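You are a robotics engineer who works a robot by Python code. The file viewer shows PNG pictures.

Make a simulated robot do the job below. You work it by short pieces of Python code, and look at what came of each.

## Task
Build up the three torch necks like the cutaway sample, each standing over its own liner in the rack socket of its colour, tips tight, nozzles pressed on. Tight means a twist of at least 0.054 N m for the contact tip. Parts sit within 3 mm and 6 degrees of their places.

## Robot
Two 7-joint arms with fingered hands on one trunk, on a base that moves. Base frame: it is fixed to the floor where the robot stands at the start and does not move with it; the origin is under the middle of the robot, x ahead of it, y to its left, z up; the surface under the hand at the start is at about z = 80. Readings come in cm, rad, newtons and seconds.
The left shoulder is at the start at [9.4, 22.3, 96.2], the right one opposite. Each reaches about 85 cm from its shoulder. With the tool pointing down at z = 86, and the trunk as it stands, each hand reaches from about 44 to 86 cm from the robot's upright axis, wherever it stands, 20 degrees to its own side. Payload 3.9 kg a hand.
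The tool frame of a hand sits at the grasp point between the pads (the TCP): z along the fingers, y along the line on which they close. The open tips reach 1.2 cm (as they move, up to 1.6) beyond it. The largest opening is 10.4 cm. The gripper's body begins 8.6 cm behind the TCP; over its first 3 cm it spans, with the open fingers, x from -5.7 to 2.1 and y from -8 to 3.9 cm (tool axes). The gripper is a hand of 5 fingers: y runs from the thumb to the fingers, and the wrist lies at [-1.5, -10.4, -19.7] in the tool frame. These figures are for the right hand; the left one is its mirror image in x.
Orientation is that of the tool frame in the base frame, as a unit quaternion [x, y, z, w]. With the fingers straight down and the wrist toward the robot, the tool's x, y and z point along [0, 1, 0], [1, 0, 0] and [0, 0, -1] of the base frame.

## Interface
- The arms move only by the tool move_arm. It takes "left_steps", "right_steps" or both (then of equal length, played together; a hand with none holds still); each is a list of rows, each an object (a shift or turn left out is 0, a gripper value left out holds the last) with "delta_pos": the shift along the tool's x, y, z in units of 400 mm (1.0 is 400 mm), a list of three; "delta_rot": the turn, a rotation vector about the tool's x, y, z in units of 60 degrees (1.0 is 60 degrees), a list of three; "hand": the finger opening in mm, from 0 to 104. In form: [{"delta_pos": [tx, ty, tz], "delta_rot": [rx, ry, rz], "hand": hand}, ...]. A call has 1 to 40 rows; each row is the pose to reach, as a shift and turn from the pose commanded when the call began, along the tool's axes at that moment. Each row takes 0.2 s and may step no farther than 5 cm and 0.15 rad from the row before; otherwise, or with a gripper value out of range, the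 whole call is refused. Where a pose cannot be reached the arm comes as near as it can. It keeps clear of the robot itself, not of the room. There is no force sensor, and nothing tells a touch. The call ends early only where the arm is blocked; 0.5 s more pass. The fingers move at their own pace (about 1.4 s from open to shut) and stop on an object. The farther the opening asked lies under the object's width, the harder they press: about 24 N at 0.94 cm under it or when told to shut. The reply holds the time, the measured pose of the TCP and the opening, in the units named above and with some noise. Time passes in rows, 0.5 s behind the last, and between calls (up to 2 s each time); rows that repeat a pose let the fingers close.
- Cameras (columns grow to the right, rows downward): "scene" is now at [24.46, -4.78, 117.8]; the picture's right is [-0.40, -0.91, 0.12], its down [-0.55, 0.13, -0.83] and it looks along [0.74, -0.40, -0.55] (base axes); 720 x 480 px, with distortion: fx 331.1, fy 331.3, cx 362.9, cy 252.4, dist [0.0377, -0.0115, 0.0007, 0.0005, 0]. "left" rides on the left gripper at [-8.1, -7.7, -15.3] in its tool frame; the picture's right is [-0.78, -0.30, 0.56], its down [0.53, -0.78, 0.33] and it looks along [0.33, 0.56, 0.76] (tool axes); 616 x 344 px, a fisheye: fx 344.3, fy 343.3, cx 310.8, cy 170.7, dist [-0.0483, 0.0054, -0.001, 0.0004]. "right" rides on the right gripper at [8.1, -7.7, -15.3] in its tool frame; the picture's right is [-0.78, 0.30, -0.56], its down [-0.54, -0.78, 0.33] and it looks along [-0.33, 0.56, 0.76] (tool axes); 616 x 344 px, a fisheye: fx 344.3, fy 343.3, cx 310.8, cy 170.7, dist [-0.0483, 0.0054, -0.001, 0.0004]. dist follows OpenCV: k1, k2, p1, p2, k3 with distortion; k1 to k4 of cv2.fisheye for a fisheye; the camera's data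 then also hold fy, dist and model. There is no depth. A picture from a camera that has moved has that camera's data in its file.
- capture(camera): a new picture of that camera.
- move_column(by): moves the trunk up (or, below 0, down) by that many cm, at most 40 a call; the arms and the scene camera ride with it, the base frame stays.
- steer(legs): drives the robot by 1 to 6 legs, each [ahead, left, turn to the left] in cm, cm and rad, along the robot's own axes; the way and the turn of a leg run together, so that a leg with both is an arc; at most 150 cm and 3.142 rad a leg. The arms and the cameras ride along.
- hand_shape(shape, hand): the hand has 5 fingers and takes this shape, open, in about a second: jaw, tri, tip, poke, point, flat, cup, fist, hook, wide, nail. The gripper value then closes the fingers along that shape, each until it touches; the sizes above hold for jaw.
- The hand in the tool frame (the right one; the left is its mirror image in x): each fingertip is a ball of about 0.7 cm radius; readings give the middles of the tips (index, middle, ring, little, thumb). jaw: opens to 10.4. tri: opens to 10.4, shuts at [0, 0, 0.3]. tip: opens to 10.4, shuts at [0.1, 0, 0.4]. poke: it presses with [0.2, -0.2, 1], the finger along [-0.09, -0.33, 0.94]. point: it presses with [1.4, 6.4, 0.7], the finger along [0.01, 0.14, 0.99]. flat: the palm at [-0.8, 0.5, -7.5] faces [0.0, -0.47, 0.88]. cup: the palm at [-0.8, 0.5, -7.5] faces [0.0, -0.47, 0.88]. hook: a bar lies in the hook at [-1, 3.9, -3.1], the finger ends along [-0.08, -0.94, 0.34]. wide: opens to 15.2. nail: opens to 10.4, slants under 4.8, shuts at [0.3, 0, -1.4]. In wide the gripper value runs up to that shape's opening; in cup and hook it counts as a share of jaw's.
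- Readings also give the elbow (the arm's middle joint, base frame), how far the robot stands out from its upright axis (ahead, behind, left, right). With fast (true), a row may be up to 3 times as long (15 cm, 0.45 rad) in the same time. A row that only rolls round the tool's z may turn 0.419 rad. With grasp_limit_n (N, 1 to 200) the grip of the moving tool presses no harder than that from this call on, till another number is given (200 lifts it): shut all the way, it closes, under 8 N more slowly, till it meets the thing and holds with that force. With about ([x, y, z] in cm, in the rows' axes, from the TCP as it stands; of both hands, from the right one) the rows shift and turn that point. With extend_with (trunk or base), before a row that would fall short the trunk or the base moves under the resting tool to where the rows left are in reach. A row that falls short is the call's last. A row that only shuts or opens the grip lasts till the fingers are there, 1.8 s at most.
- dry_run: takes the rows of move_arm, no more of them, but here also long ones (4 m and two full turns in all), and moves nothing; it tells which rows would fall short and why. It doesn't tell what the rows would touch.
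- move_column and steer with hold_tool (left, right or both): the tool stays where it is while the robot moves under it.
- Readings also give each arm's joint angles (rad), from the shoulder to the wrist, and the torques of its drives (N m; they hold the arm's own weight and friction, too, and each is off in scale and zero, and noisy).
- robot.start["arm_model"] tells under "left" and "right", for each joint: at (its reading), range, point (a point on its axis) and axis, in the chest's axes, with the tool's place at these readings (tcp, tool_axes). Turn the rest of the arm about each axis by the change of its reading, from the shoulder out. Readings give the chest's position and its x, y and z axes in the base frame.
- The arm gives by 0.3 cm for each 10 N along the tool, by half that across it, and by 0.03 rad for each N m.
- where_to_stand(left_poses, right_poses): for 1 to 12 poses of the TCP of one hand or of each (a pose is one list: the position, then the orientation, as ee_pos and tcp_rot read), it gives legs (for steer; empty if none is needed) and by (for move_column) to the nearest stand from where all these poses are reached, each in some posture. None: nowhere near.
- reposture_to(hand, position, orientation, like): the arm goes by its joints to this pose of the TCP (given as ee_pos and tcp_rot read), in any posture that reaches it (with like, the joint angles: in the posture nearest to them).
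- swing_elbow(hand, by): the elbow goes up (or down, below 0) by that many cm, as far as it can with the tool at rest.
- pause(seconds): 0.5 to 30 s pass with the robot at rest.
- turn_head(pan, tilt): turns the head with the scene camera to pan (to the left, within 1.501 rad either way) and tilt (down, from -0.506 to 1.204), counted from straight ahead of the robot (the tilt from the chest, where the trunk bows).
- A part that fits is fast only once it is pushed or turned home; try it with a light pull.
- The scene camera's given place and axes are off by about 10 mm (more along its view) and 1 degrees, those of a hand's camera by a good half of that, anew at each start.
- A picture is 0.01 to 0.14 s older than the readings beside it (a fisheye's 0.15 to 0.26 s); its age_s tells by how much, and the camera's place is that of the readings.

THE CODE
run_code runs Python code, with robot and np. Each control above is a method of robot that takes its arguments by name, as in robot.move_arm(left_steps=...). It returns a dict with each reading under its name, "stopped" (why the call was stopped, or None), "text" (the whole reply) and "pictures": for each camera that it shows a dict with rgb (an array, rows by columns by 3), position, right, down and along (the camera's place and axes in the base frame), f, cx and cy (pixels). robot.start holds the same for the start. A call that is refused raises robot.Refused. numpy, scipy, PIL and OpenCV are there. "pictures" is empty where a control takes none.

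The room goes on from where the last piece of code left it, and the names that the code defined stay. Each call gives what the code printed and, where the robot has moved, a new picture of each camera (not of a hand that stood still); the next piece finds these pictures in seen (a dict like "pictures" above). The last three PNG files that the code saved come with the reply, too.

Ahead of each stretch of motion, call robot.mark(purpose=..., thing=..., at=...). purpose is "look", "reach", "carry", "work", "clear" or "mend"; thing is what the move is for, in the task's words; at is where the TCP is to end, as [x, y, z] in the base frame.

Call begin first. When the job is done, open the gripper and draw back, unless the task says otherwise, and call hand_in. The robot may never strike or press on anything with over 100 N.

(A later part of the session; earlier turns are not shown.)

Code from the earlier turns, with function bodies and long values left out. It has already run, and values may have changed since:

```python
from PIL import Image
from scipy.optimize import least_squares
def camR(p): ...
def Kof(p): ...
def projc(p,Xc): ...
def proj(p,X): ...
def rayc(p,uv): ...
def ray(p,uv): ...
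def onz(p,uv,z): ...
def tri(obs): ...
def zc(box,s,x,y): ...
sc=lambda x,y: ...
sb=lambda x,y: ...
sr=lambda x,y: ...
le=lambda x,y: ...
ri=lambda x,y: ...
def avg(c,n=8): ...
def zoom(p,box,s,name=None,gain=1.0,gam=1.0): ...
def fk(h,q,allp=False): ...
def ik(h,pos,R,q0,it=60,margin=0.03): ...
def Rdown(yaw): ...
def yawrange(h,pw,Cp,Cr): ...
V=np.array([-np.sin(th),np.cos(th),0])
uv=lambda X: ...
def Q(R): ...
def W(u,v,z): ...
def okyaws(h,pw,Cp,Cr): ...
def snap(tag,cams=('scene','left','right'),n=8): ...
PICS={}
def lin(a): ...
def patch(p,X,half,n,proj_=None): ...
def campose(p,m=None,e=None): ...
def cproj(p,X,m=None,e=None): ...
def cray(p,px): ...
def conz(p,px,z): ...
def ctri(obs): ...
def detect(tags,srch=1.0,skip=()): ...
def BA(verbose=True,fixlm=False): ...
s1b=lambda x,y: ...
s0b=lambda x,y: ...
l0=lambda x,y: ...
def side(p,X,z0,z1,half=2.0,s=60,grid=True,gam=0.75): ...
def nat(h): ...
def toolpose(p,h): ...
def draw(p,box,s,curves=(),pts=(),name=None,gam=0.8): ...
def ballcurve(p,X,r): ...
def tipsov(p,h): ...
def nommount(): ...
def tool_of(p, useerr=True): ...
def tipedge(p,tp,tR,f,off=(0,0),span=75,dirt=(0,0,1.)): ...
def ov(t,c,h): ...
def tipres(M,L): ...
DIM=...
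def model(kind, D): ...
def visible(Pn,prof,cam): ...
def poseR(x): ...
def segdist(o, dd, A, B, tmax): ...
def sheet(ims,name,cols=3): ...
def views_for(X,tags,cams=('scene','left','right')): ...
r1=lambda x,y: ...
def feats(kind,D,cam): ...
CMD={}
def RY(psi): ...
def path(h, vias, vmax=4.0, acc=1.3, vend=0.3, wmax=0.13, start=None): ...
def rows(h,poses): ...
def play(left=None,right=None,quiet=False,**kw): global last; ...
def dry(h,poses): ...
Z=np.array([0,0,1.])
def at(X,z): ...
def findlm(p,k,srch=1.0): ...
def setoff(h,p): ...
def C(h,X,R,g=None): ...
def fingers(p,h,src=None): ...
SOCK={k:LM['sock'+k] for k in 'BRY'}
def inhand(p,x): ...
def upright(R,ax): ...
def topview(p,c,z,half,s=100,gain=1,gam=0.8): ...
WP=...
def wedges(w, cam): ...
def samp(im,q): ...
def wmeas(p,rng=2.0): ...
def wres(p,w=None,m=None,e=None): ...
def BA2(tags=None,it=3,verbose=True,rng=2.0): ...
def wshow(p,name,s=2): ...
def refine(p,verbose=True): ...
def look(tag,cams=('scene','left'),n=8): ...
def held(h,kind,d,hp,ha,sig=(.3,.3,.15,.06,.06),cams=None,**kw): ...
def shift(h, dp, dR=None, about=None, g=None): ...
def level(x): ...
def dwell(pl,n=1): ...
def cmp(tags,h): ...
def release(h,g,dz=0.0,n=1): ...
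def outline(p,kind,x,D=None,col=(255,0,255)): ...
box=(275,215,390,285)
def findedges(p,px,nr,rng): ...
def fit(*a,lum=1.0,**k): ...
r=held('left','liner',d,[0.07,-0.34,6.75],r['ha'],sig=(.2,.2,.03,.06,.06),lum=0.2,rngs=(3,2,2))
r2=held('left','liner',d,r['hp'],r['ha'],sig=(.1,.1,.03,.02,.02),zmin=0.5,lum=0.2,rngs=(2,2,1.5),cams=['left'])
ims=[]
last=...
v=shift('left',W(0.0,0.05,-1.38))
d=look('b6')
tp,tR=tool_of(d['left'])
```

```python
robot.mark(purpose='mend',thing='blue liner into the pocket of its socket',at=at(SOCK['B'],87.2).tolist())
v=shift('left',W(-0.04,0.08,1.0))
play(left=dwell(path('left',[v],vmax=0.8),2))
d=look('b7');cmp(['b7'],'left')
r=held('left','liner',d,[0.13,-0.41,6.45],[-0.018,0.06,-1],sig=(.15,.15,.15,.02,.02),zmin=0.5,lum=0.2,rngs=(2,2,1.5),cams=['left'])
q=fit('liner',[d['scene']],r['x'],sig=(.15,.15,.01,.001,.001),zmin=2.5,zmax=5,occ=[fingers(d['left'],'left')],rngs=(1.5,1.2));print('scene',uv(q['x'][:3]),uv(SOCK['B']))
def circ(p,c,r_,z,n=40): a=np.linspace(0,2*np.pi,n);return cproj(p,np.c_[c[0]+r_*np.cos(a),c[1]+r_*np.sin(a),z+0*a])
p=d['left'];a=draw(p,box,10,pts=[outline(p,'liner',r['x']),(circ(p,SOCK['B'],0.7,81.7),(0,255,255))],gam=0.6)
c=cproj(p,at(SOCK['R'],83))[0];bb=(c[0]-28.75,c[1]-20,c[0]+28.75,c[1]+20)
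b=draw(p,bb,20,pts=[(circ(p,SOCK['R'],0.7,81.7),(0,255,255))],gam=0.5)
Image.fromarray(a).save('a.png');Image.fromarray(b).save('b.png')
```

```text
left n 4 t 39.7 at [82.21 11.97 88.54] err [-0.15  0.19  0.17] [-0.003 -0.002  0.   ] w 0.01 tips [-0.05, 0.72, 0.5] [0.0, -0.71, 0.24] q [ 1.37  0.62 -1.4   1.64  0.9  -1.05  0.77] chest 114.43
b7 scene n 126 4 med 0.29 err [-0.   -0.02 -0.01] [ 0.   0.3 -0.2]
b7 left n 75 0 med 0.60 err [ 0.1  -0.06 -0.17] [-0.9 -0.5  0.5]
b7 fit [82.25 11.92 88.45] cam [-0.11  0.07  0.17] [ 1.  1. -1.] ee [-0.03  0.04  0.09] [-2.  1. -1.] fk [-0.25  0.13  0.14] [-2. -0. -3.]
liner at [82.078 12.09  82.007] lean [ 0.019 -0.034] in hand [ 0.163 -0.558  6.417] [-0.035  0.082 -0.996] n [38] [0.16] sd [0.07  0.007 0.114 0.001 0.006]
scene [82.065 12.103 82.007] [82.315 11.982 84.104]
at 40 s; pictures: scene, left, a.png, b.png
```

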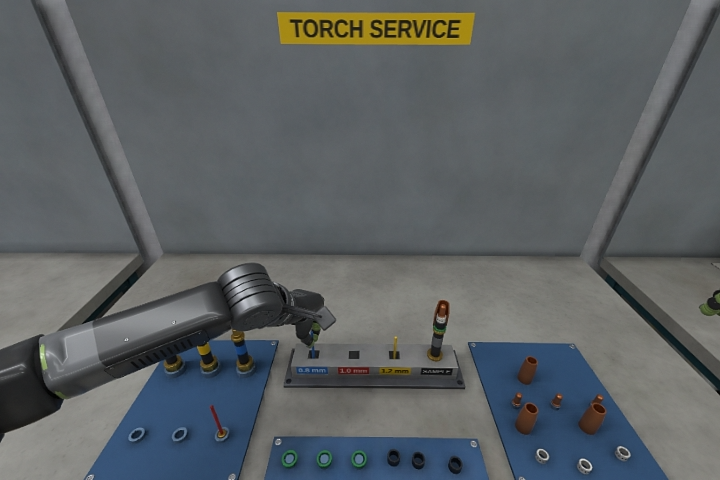

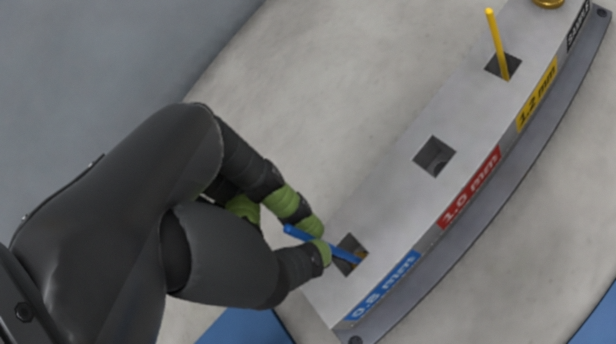

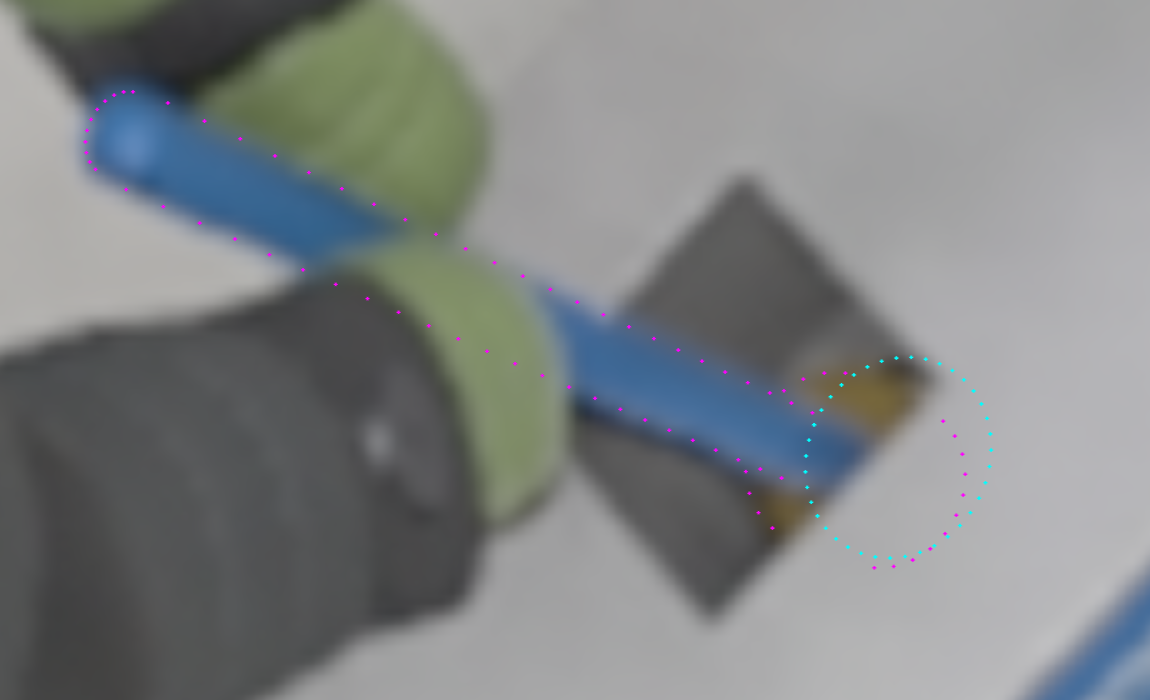

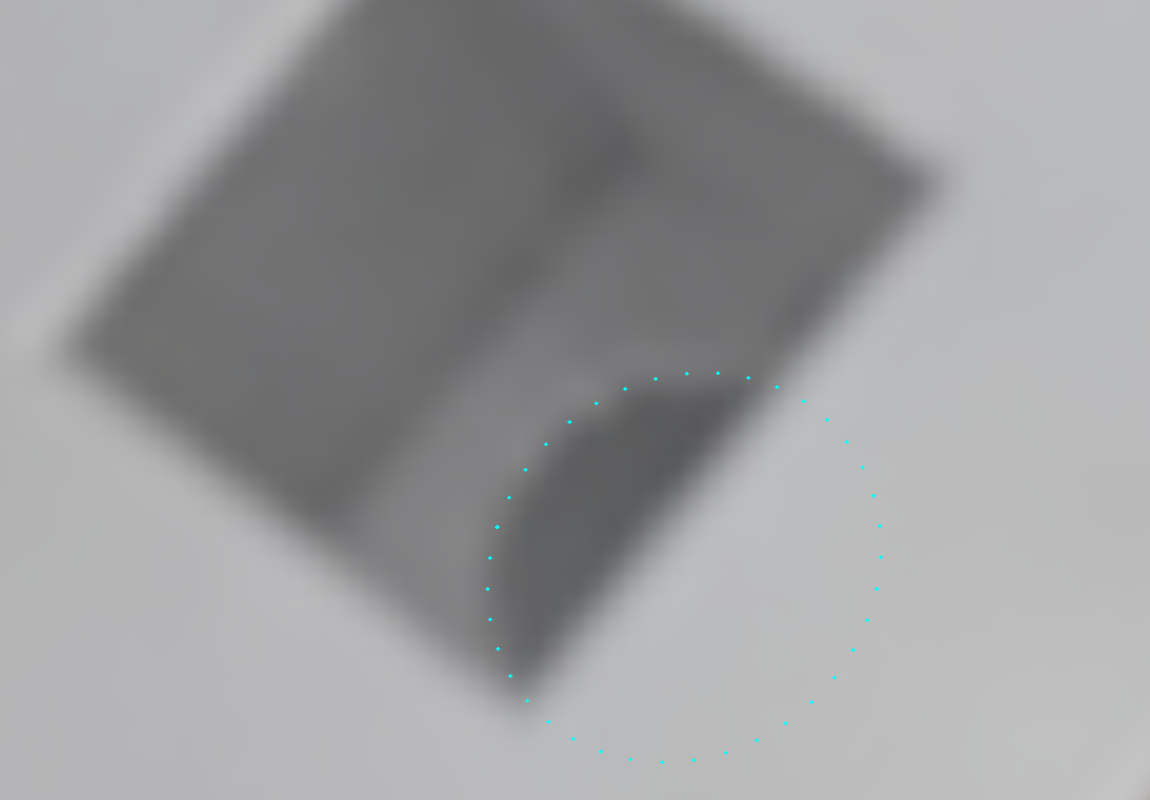

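```python
ims=[]
for t,hp_,sg in(('b4',[0.13,-0.41,6.75],.03),('b52',[0.13,-0.41,6.75],.03),('b6',[0.13,-0.45,6.38],.02),('b7',[0.16,-0.55,6.42],.03),('a7',[0.11,-0.11,6.8],.03),('a8',[0.11,-0.11,6.8],.03)):
    r_=held('left','liner',PICS[t],hp_,[-0.018,0.06,-1] if t[0]=='b' else [0,0.04,-1],sig=(.15,.15,sg,.02,.02),zmin=0.5,lum=0.2,rngs=(2,2,1.5),cams=['left'])
    p=PICS[t]['left'];ims.append(draw(p,(275,215,385,280),6,pts=[outline(p,'liner',r_['x']),(circ(p,SOCK['B' if t[0]=='b' else 'Y'],0.7,81.7),(0,255,255))],gam=0.6))
sheet(ims,'a.png',2)
```

```text
liner at [82.228 12.288 82.292] lean [ 0.008 -0.018] in hand [ 0.203 -0.39   6.744] [-0.024  0.067 -0.997] n [31] [0.13] sd [0.03  0.007 0.03  0.002 0.004]
liner at [82.352 11.981 82.132] lean [ 0.007 -0.017] in hand [ 0.206 -0.39   6.745] [-0.024  0.067 -0.997] n [31] [0.15] sd [0.031 0.007 0.03  0.002 0.004]
liner at [82.269 11.984 81.688] lean [ 0.021 -0.027] in hand [ 0.177 -0.509  6.373] [-0.027  0.089 -0.996] n [37] [0.17] sd [0.03  0.007 0.02  0.001 0.004]
liner at [82.063 12.085 82.008] lean [ 0.02  -0.033] in hand [ 0.153 -0.57   6.416] [-0.034  0.084 -0.996] n [37] [0.17] sd [0.032 0.007 0.03  0.001 0.004]
liner at [82.358 -3.956 82.504] lean [-0.006 -0.006] in hand [ 0.191 -0.09   6.8  ] [-0.007  0.033 -0.999] n [39] [0.24] sd [0.022 0.007 0.03  0.001 0.002]
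liner at [82.439 -4.002 80.879] lean [-0.009 -0.009] in hand [ 0.209 -0.091  6.798] [-0.012  0.031 -0.999] n [36] [0.14] sd [0.024 0.008 0.03  0.001 0.003]
at 40 s; pictures: a.png
```

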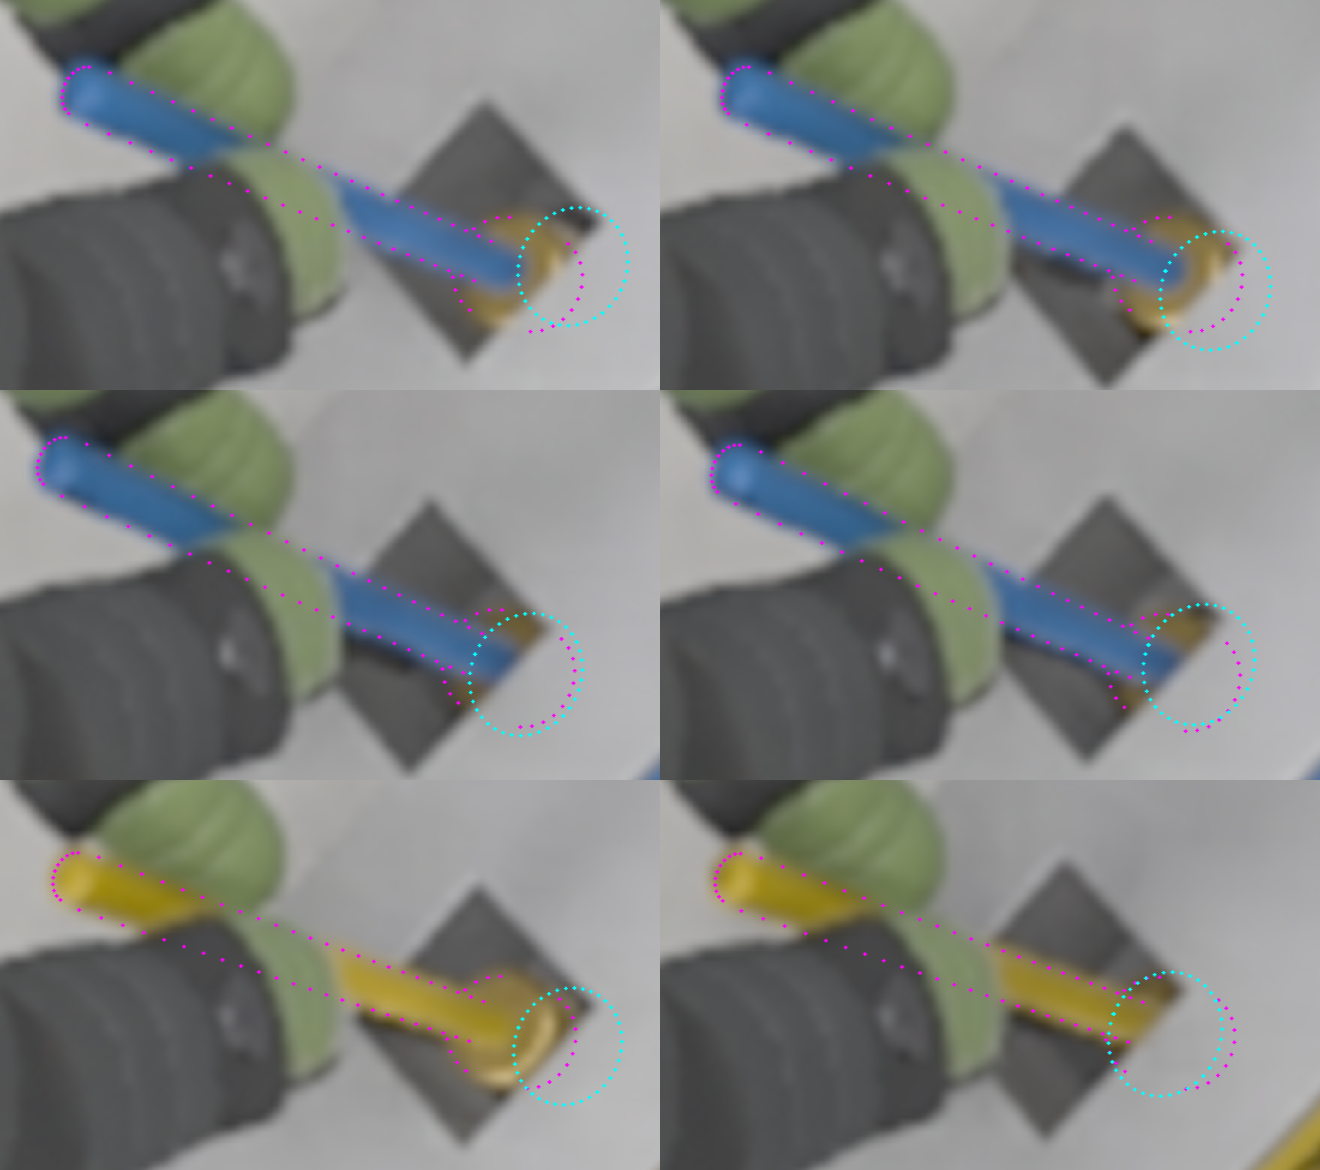

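```python
_model=model
def model(kind,D):
    if kind=='liner':
        g=type('D',(),D);prof=np.array([(0,0),(g.rf,0),(g.rf,g.zf),(g.r,g.zf),(g.r,g.L),(0,g.L)])
        return prof,[(g.r,g.zj+.3,g.r,g.L-.2,24),(g.rf,0.2,g.rf,g.zf-0.2,3)],[(g.rf-.01,g.zf,'f'),(g.r-.02,g.L,'f'),(g.rf-.01,0,'n'),(g.r,g.zj,'n')]
    return _model(kind,D)
DIM['liner'].update(zj=0.95,zf=0.8,rf=0.62)
rr=held('left','liner',PICS['b3'],[0.07,-0.35,6.73],[-0.011,0.055,-1],sig=(.15,.15,.01,.02,.02),lum=0.2,rngs=(2,2,1.5),cams=['left'],free=['rf','zf','zj','r']);print(rr['D']);DIM['liner']=rr['D']
p=PICS['b3']['left'];ims=[draw(p,(275,215,385,280),6,pts=[outline(p,'liner',rr['x'])],gam=0.6)]
for t,hp_,sg in(('b52',[0.1,-0.45,6.73],.03),('b6',[0.1,-0.55,6.38],.02),('b7',[0.1,-0.62,6.42],.05),('a7',[0.11,-0.11,6.8],.03),('a8',[0.11,-0.11,6.8],.03)):
    r_=held('left','liner',PICS[t],hp_,[-0.018,0.07,-1] if t[0]=='b' else [0,0.04,-1],sig=(.15,.15,sg,.02,.02),zmin=0.7,lum=0.2,rngs=(2,2,1.5),cams=['left'])
    if t=='b7': r=r_
    p=PICS[t]['left'];ims.append(draw(p,(275,215,385,280),6,pts=[outline(p,'liner',r_['x']),(circ(p,SOCK['B' if t[0]=='b' else 'Y'],0.7,81.7),(0,255,255))],gam=0.6))
sheet(ims,'a.png',2)
```

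```text
liner at [82.131 12.002 84.802] lean [ 0.043 -0.029] in hand [ 0.058 -0.345  6.73 ] [-0.012  0.053 -0.999] n [58] [0.15] sd [0.016 0.005 0.01  0.001 0.002]
{'rf': 0.62, 'zf': 0.942, 'r': 0.229, 'L': 8.36, 'free': 1, 'zj': 0.972}
liner at [82.228 11.928 82.155] lean [ 0.02  -0.012] in hand [ 0.115 -0.487  6.718] [-0.014  0.077 -0.997] n [45] [0.13] sd [0.017 0.006 0.029 0.001 0.002]
liner at [82.204 11.939 81.682] lean [ 0.03  -0.021] in hand [ 0.113 -0.555  6.378] [-0.019  0.095 -0.995] n [51] [0.19] sd [0.014 0.006 0.02  0.001 0.002]
liner at [82.029 12.051 82.002] lean [ 0.025 -0.029] in hand [ 0.11  -0.591  6.421] [-0.028  0.087 -0.996] n [50] [0.26] sd [0.026 0.006 0.048 0.001 0.003]
liner at [82.324 -3.977 82.497] lean [-0.001 -0.004] in hand [ 0.159 -0.116  6.806] [-0.003  0.037 -0.999] n [52] [0.16] sd [0.018 0.006 0.029 0.001 0.002]
liner at [82.397 -4.024 80.877] lean [-0.003 -0.006] in hand [ 0.174 -0.124  6.799] [-0.007  0.036 -0.999] n [39] [0.13] sd [0.023 0.007 0.03  0.001 0.003]
at 40 s; pictures: a.png
```

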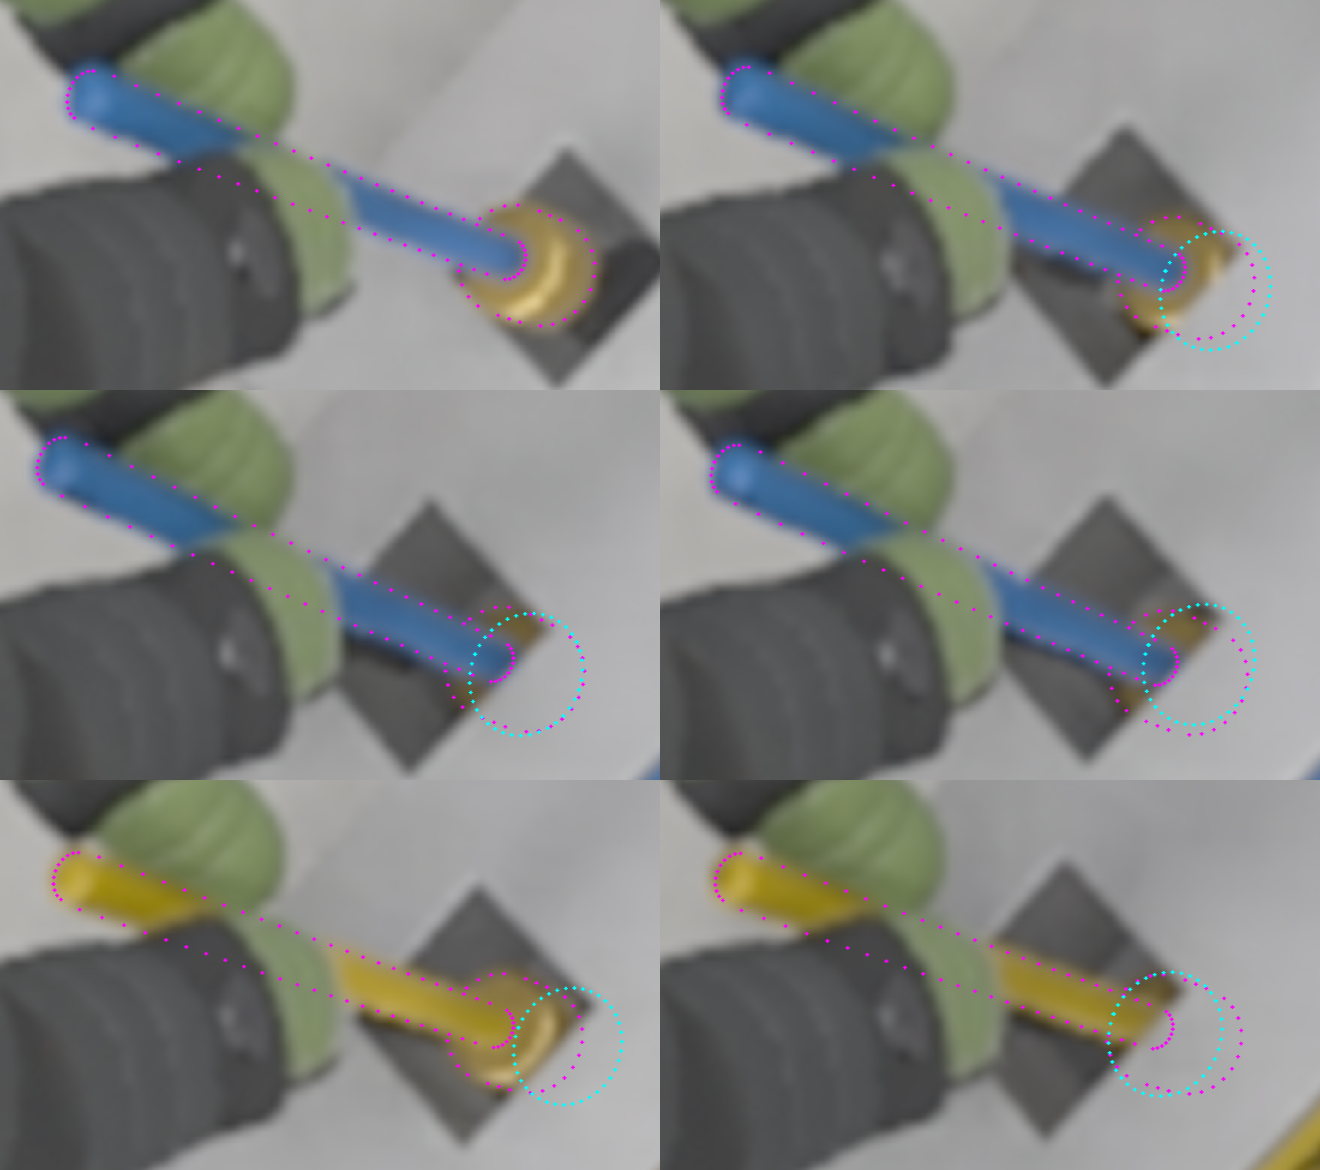

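```python
x=r['x'];v=shift('left',at(SOCK['B'],82.0)-x[:3],level(x),x[:3])
play(left=dwell(path('left',[v],vmax=0.6,wmax=0.03),3))
d=look('b8');cmp(['b8'],'left')
def linfit(d,r,k,zmin=0.7,sg=.03):
    r=held('left','liner',d,r['hp'],r['ha'],sig=(.15,.15,sg,.02,.02),zmin=zmin,lum=0.2,rngs=(3,2,2,1.5),cams=['left'])
    q=fit('liner',[d['scene']],r['x'],sig=(.15,.15,.01,.001,.001),zmin=max(0,84.4-r['x'][2]),zmax=5,occ=[fingers(d['left'],'left')],rngs=(1.5,1.2));print('scene',uv(q['x'][:3]),q['n'],'socket',uv(SOCK[k]))
    p=d['left'];draw(p,(275,215,385,280),9,pts=[outline(p,'liner',r['x']),(circ(p,SOCK[k],0.7,81.7),(0,255,255))],gam=0.6,name='a.png');return r
r=linfit(d,r,'B')
```

```text
left n 5 t 40.8 at [82.25 12.07 88.69] err [-0.25  0.18  0.31] [ 0.001  0.003 -0.002] w 0.01 tips [-0.05, 0.72, 0.5] [0.0, -0.81, 0.43] q [ 1.36  0.64 -1.4   1.66  0.89 -1.02  0.78] chest 114.43
b8 scene n 130 5 med 0.26 err [-0.   -0.02 -0.01] [ 0.   0.4 -0.2]
b8 left n 78 0 med 0.47 err [-0.04 -0.   -0.04] [-1.  -0.1 -0.2]
b8 fit [82.38 12.04 88.66] cam [0.03 0.02 0.04] [1. 0. 0.] ee [-0.13  0.02  0.03] [-1. -0. -2.] fk [-0.25  0.16  0.03] [-2. -1. -2.]
liner at [82.488 11.862 82.212] lean [-0.049  0.022] in hand [ 0.045 -0.36   6.436] [-0.024  0.028 -0.999] n [51] [0.18] sd [0.018 0.005 0.029 0.001 0.002]
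scene [82.472 11.879 82.212] [11] socket [82.315 11.982 84.104]
at 41 s; pictures: scene, a.png
```

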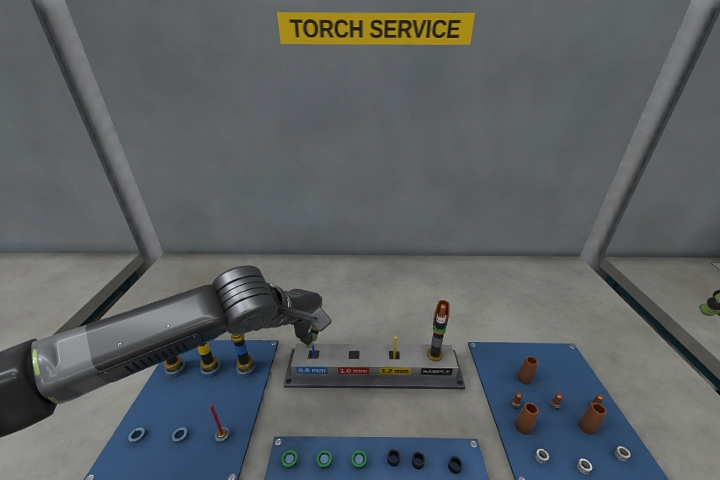

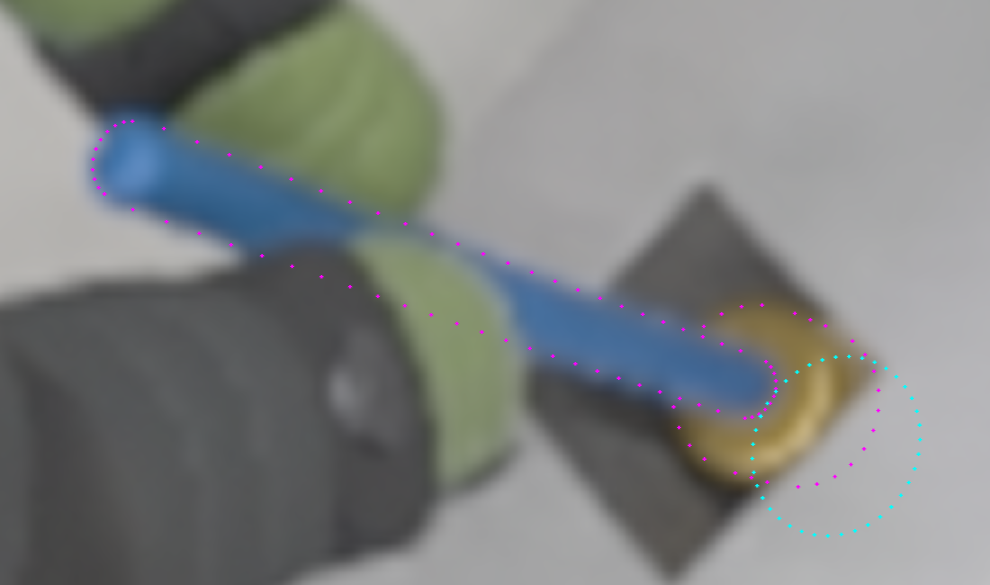

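```python
x=r['x'];v=shift('left',at(SOCK['B'],81.95)-x[:3])
play(left=dwell([v],2))
d=look('b9');r=linfit(d,r,'B')
```

```text
left n 3 t 41.7 at [82.16 12.29 88.37] err [-0.16  0.28  0.26] [ 0.002  0.004 -0.   ] w 0.01 tips [-0.05, 0.72, 0.5] [0.0, -0.81, 0.43] q [ 1.35  0.64 -1.4   1.66  0.88 -1.02  0.78] chest 114.43
b9 scene n 126 4 med 0.27 err [ 0.   -0.02 -0.01] [ 0.1  0.3 -0.3]
b9 left n 82 0 med 0.52 err [0.05 0.02 0.07] [-0.8 -0.7 -1.9]
liner at [82.37  11.999 81.871] lean [-0.054  0.022] in hand [ 0.051 -0.327  6.436] [-0.025  0.024 -0.999] n [52] [0.18] sd [0.018 0.006 0.029 0.001 0.002]
scene [82.357 12.013 81.871] [9] socket [82.315 11.982 84.104]
at 42 s; pictures: scene, left, a.png
```

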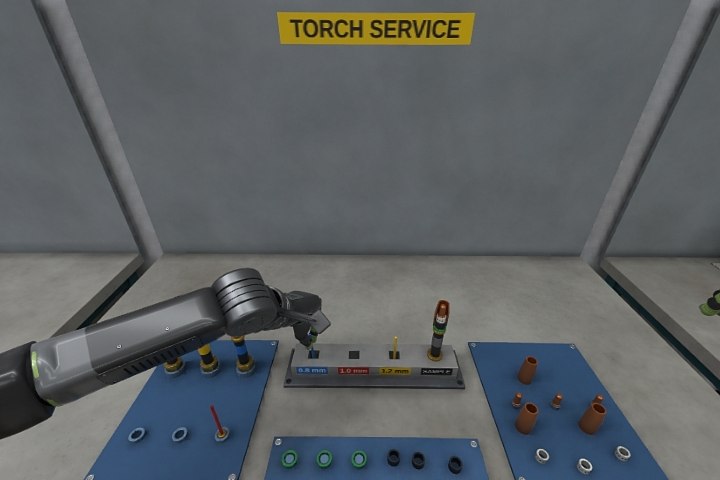

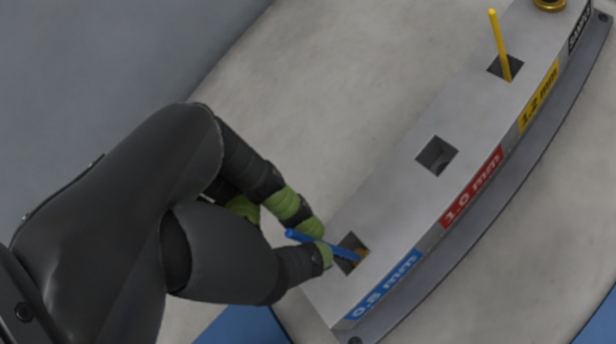

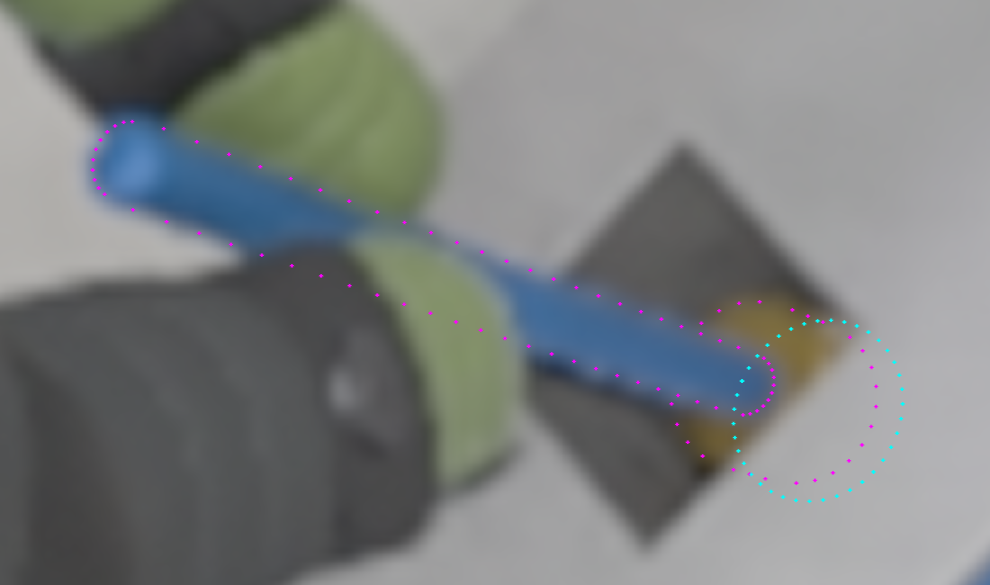

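```python
play(left=dwell(path('left',[shift('left',W(-0.03,-0.01,-0.45)),shift('left',W(0.05,-0.04,-1.05))],vmax=0.4),2))
d=look('b10');tp,tR=tool_of(d['left']);print('foot by hand',uv(tp+tR@r['hp']))
Image.fromarray(np.vstack([zoom(PICS[t]['left'],box,7) for t in('b9','b10')])).save('a.png')
```

```text
left n 5 t 42.9 at [82.15 12.21 87.25] err [-0.22  0.24  0.19] [ 0.002  0.004 -0.   ] w 0.01 tips [-0.18, 0.32, 0.3] [-0.09, -0.56, 0.34] q [ 1.33  0.64 -1.4   1.65  0.86 -1.    0.78] chest 114.43
b10 scene n 121 5 med 0.27 err [ 0.   -0.02 -0.02] [ 0.1  0.3 -0.1]
b10 left n 82 0 med 0.56 err [ 0.1   0.01 -0.01] [-0.9  0.4  0.5]
foot by hand [82.438 12.059 80.879]
at 43 s; pictures: scene, left, a.png
```

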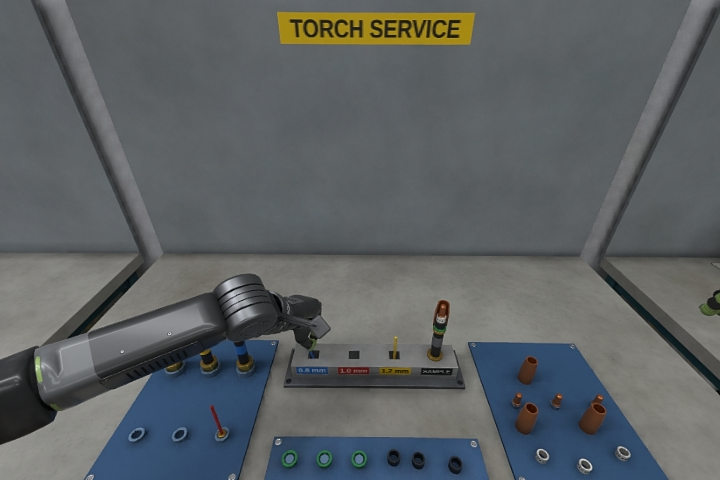

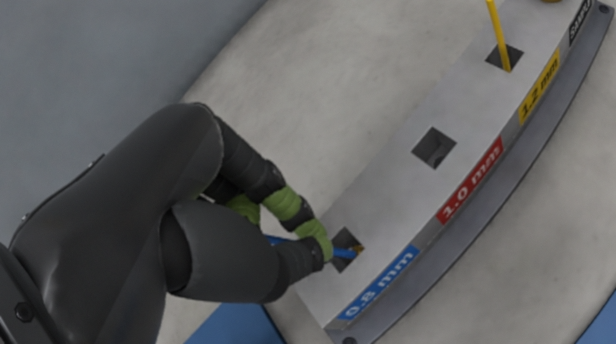

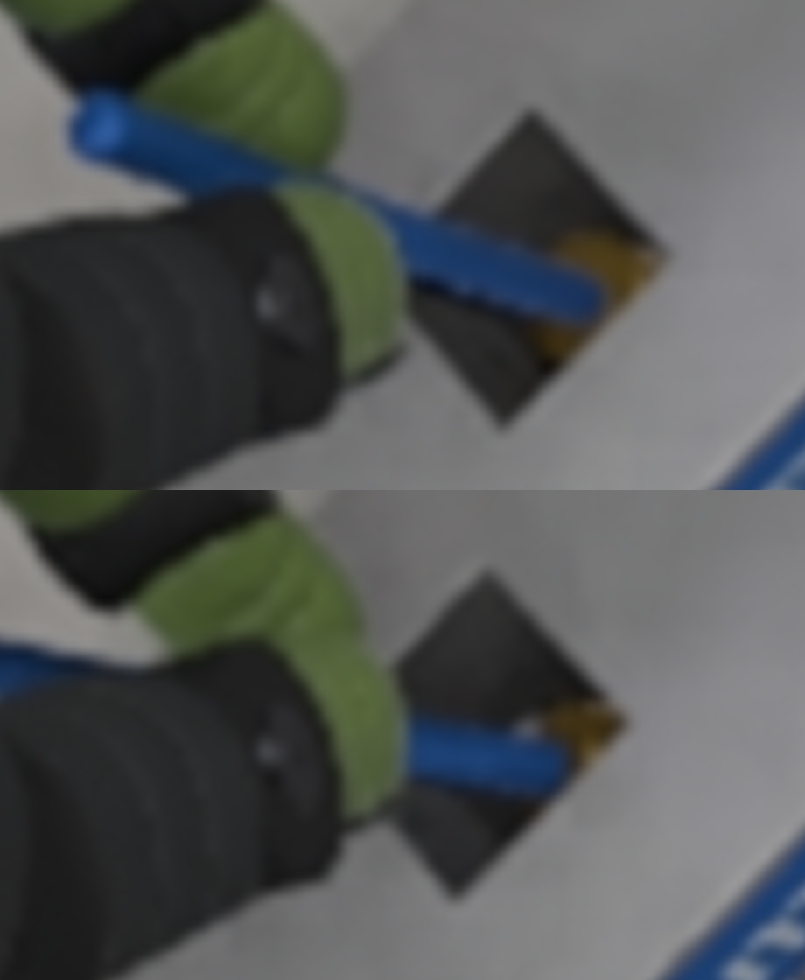

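```python
p=d['left'];ps=d['scene'];c=cproj(ps,SOCK['B'])[0]
a=draw(p,(240,205,385,290),8,pts=[(circ(p,SOCK['B'],0.7,81.7),(0,255,255))],gam=0.6,name='a.png')
b=zoom(ps,(280,310,335,370),14,'b.png',gam=0.6)
```

```text
at 43 s; pictures: a.png, b.png
```

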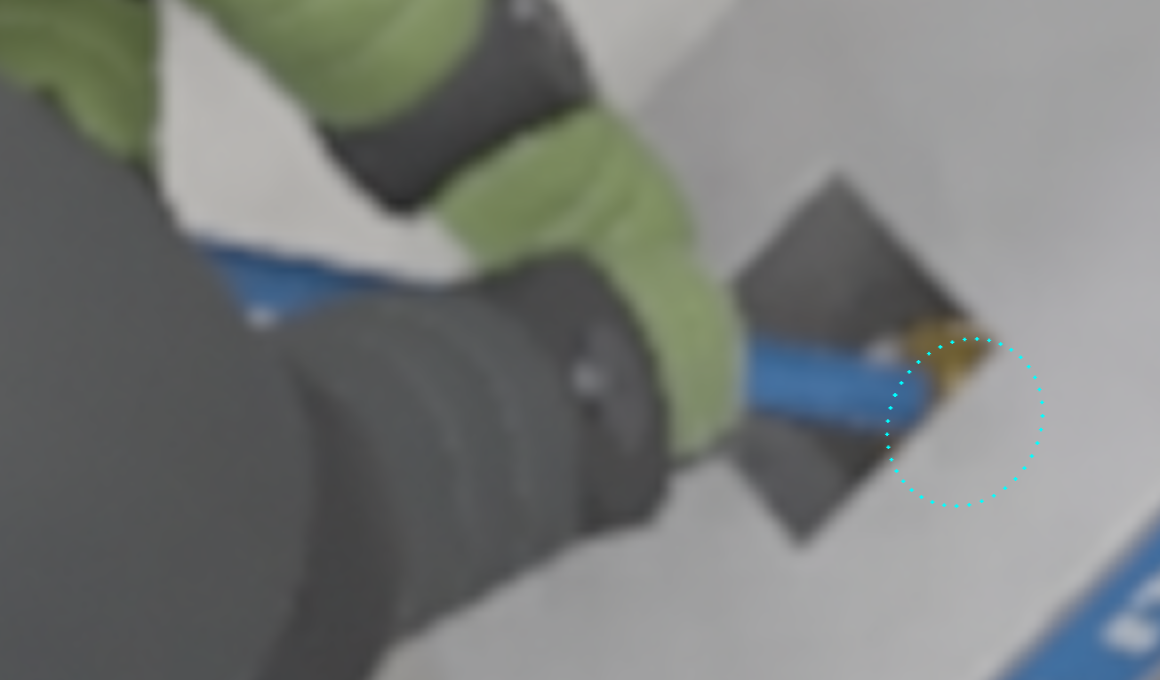

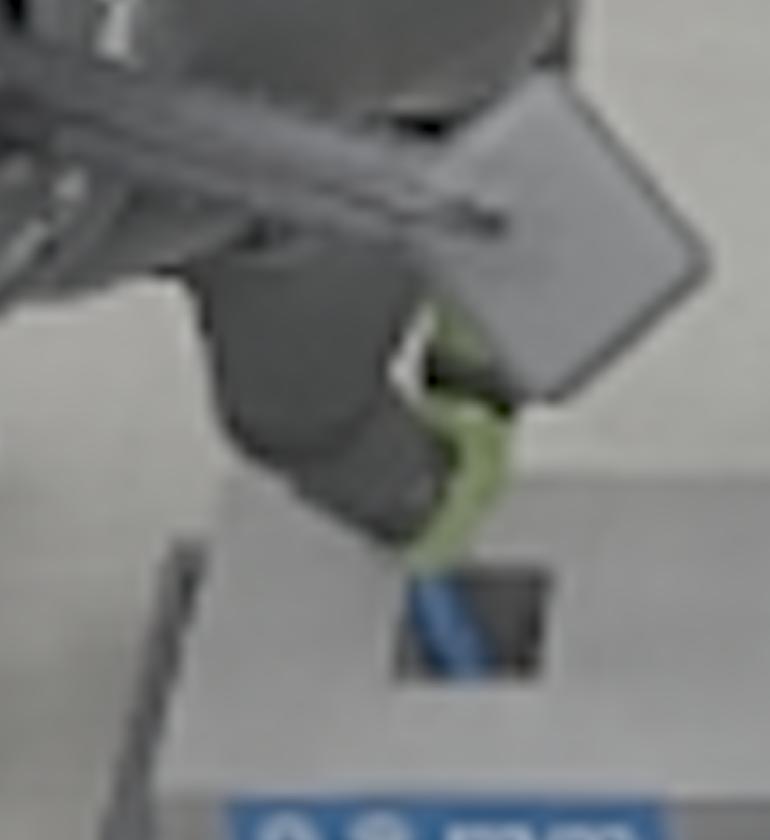

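```python
l1=lambda x,y:np.array(zc((240,205),8,x,y));s1_=lambda x,y:np.array(zc((280,310),14,x,y))
def linfrom(obs,x0):
    # obs: (picture, pixel, offset in rod radii from the axis (0: on it))
    def f(x):
        A=x[:3];a=poseR(x)[:,2];o=[]
        for p,px,off,zz in obs:
            t,dd=cray(p,px)
            if zz is None: n=np.cross(dd,a);n/=np.linalg.norm(n);dist=(A-t)@n;o.append((abs(dist)-0.23*off if off else dist)/0.03)
            else: o+=list((cproj(p,A+zz*a)[0]-px)/0.7)
        return np.r_[o,(x-x0)/[1,1,.5,.5,.5]]
    s=least_squares(f,x0);return s.x,s.fun
a0=0.3*V
x,fr=linfrom([(p,l1(760,376),0,None),(p,l1(860,388),0,None),(p,l1(210,240),1,None),(p,l1(400,283),1,None),(p,l1(900,395),0,0.97),(ps,s1_(432,590),0,None),(ps,s1_(468,672),0,None)],np.r_[W(82.35,11.85,81.5),-a0[1],a0[0]])
print(uv(x[:3]),uv(poseR(x)[:,2]),fr.round(1))
a=poseR(x)[:,2];tp,tR=tool_of(p)
for s in(0,1,2.7,5,6,7,8.36): print(s,uv(x[:3]+s*a),tR.T@(x[:3]+s*a-tp))
draw(p,(220,205,385,290),7,pts=[outline(p,'liner',x),(circ(p,SOCK['B'],0.7,81.7),(0,255,255))],gam=0.6,name='a.png')
draw(ps,(280,310,335,370),14,pts=[outline(ps,'liner',x)],gam=0.6,name='b.png');print(last['left_fingertips'])
```

```text
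[82.347 11.798 81.479] [0.201 0.301 0.932] [ 0.5 -0.4  0.7 -0.7 -0.   0.1  0.2 -0.1 -0.  -0.  -0.   0.2  0.4]
0 [82.347 11.798 81.479] [-0.241 -0.275  5.846]
1 [82.548 12.098 82.412] [ 0.085 -0.113  4.914]
2.7 [82.89  12.61  83.996] [0.639 0.163 3.331]
5 [83.353 13.302 86.141] [1.388 0.537 1.189]
6 [83.554 13.602 87.073] [1.714 0.699 0.258]
7 [83.755 13.903 88.005] [ 2.04   0.861 -0.674]
8.36 [84.029 14.312 89.273] [ 2.483  1.082 -1.94 ]
[[-0.18, 0.32, 0.3], [0.89, -0.17, -5.91], [2.52, -0.41, -6.46], [3.72, -0.45, -7.06], [-0.09, -0.56, 0.34]]
at 43 s; pictures: a.png, b.png
```

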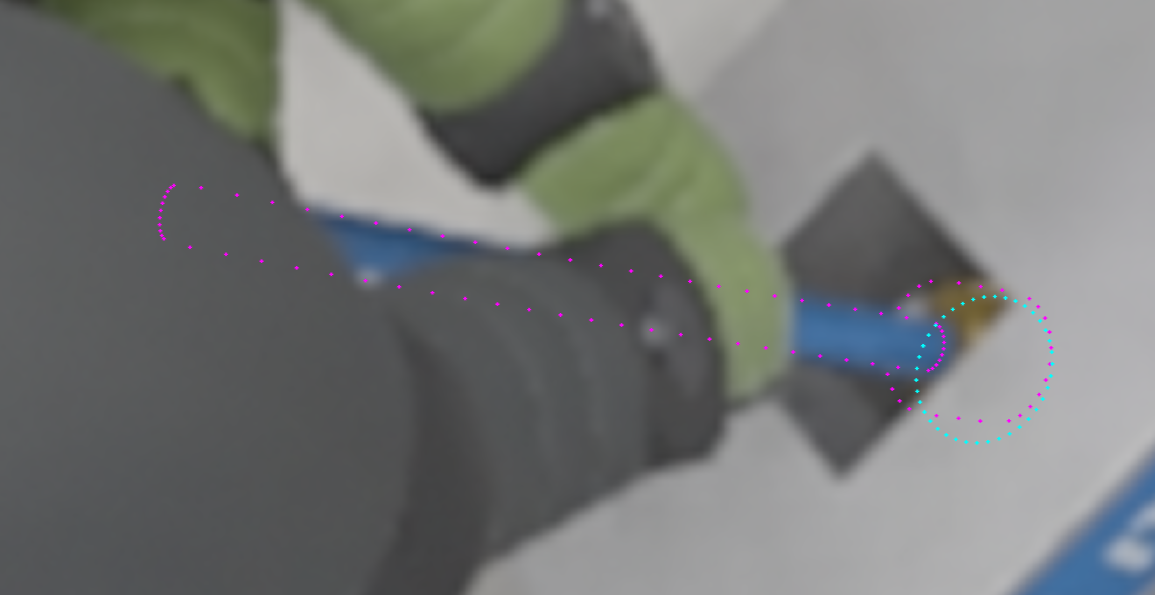

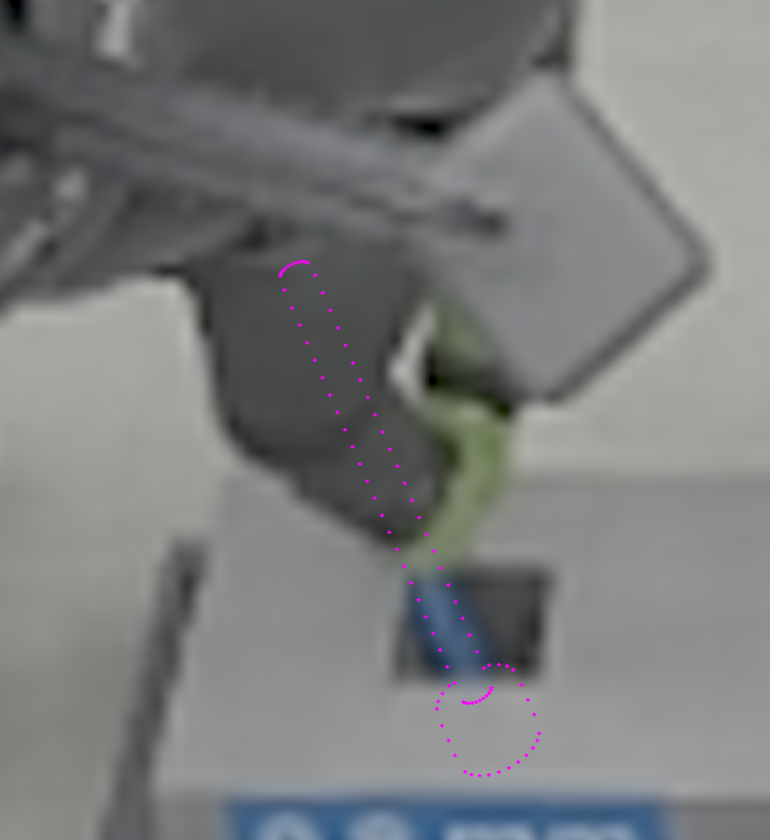

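```python
robot.mark(purpose='mend',thing='blue liner, leaning in its socket',at=(x[:3]+6.6*a).tolist())
p0,R0=CMD['left']
play(left=[(p0,R0,26)]+dwell(path('left',[(p0+R0@np.array([1.3,0.6,0])+0.5*Z,R0,26)],vmax=0.8),2))
d=look('b11');p=d['left'];ps=d['scene']
draw(p,(240,190,405,290),7,pts=[outline(p,'liner',x),(circ(p,SOCK['B'],0.7,81.7),(0,255,255))],gam=0.6,name='a.png')
draw(ps,(280,310,335,370),14,pts=[outline(ps,'liner',x)],gam=0.6,name='b.png');
```

```text
left n 6 t 45.1 at [83.29 13.25 87.75] err [-0.09  0.26  0.17] [ 0.002  0.004 -0.   ] w 2.49 tips [-0.08, 1.98, 0.41] [0.0, -2.06, 0.31] q [ 1.34  0.64 -1.39  1.61  0.9  -0.98  0.74] chest 114.43
b11 scene n 126 5 med 0.26 err [-0.01 -0.02 -0.01] [ 0.1  0.2 -0.2]
b11 left n 72 0 med 0.67 err [-0.11 -0.05 -0.  ] [-0.7  0.3 -0.1]
at 45 s; pictures: scene, left, a.png, b.png
```

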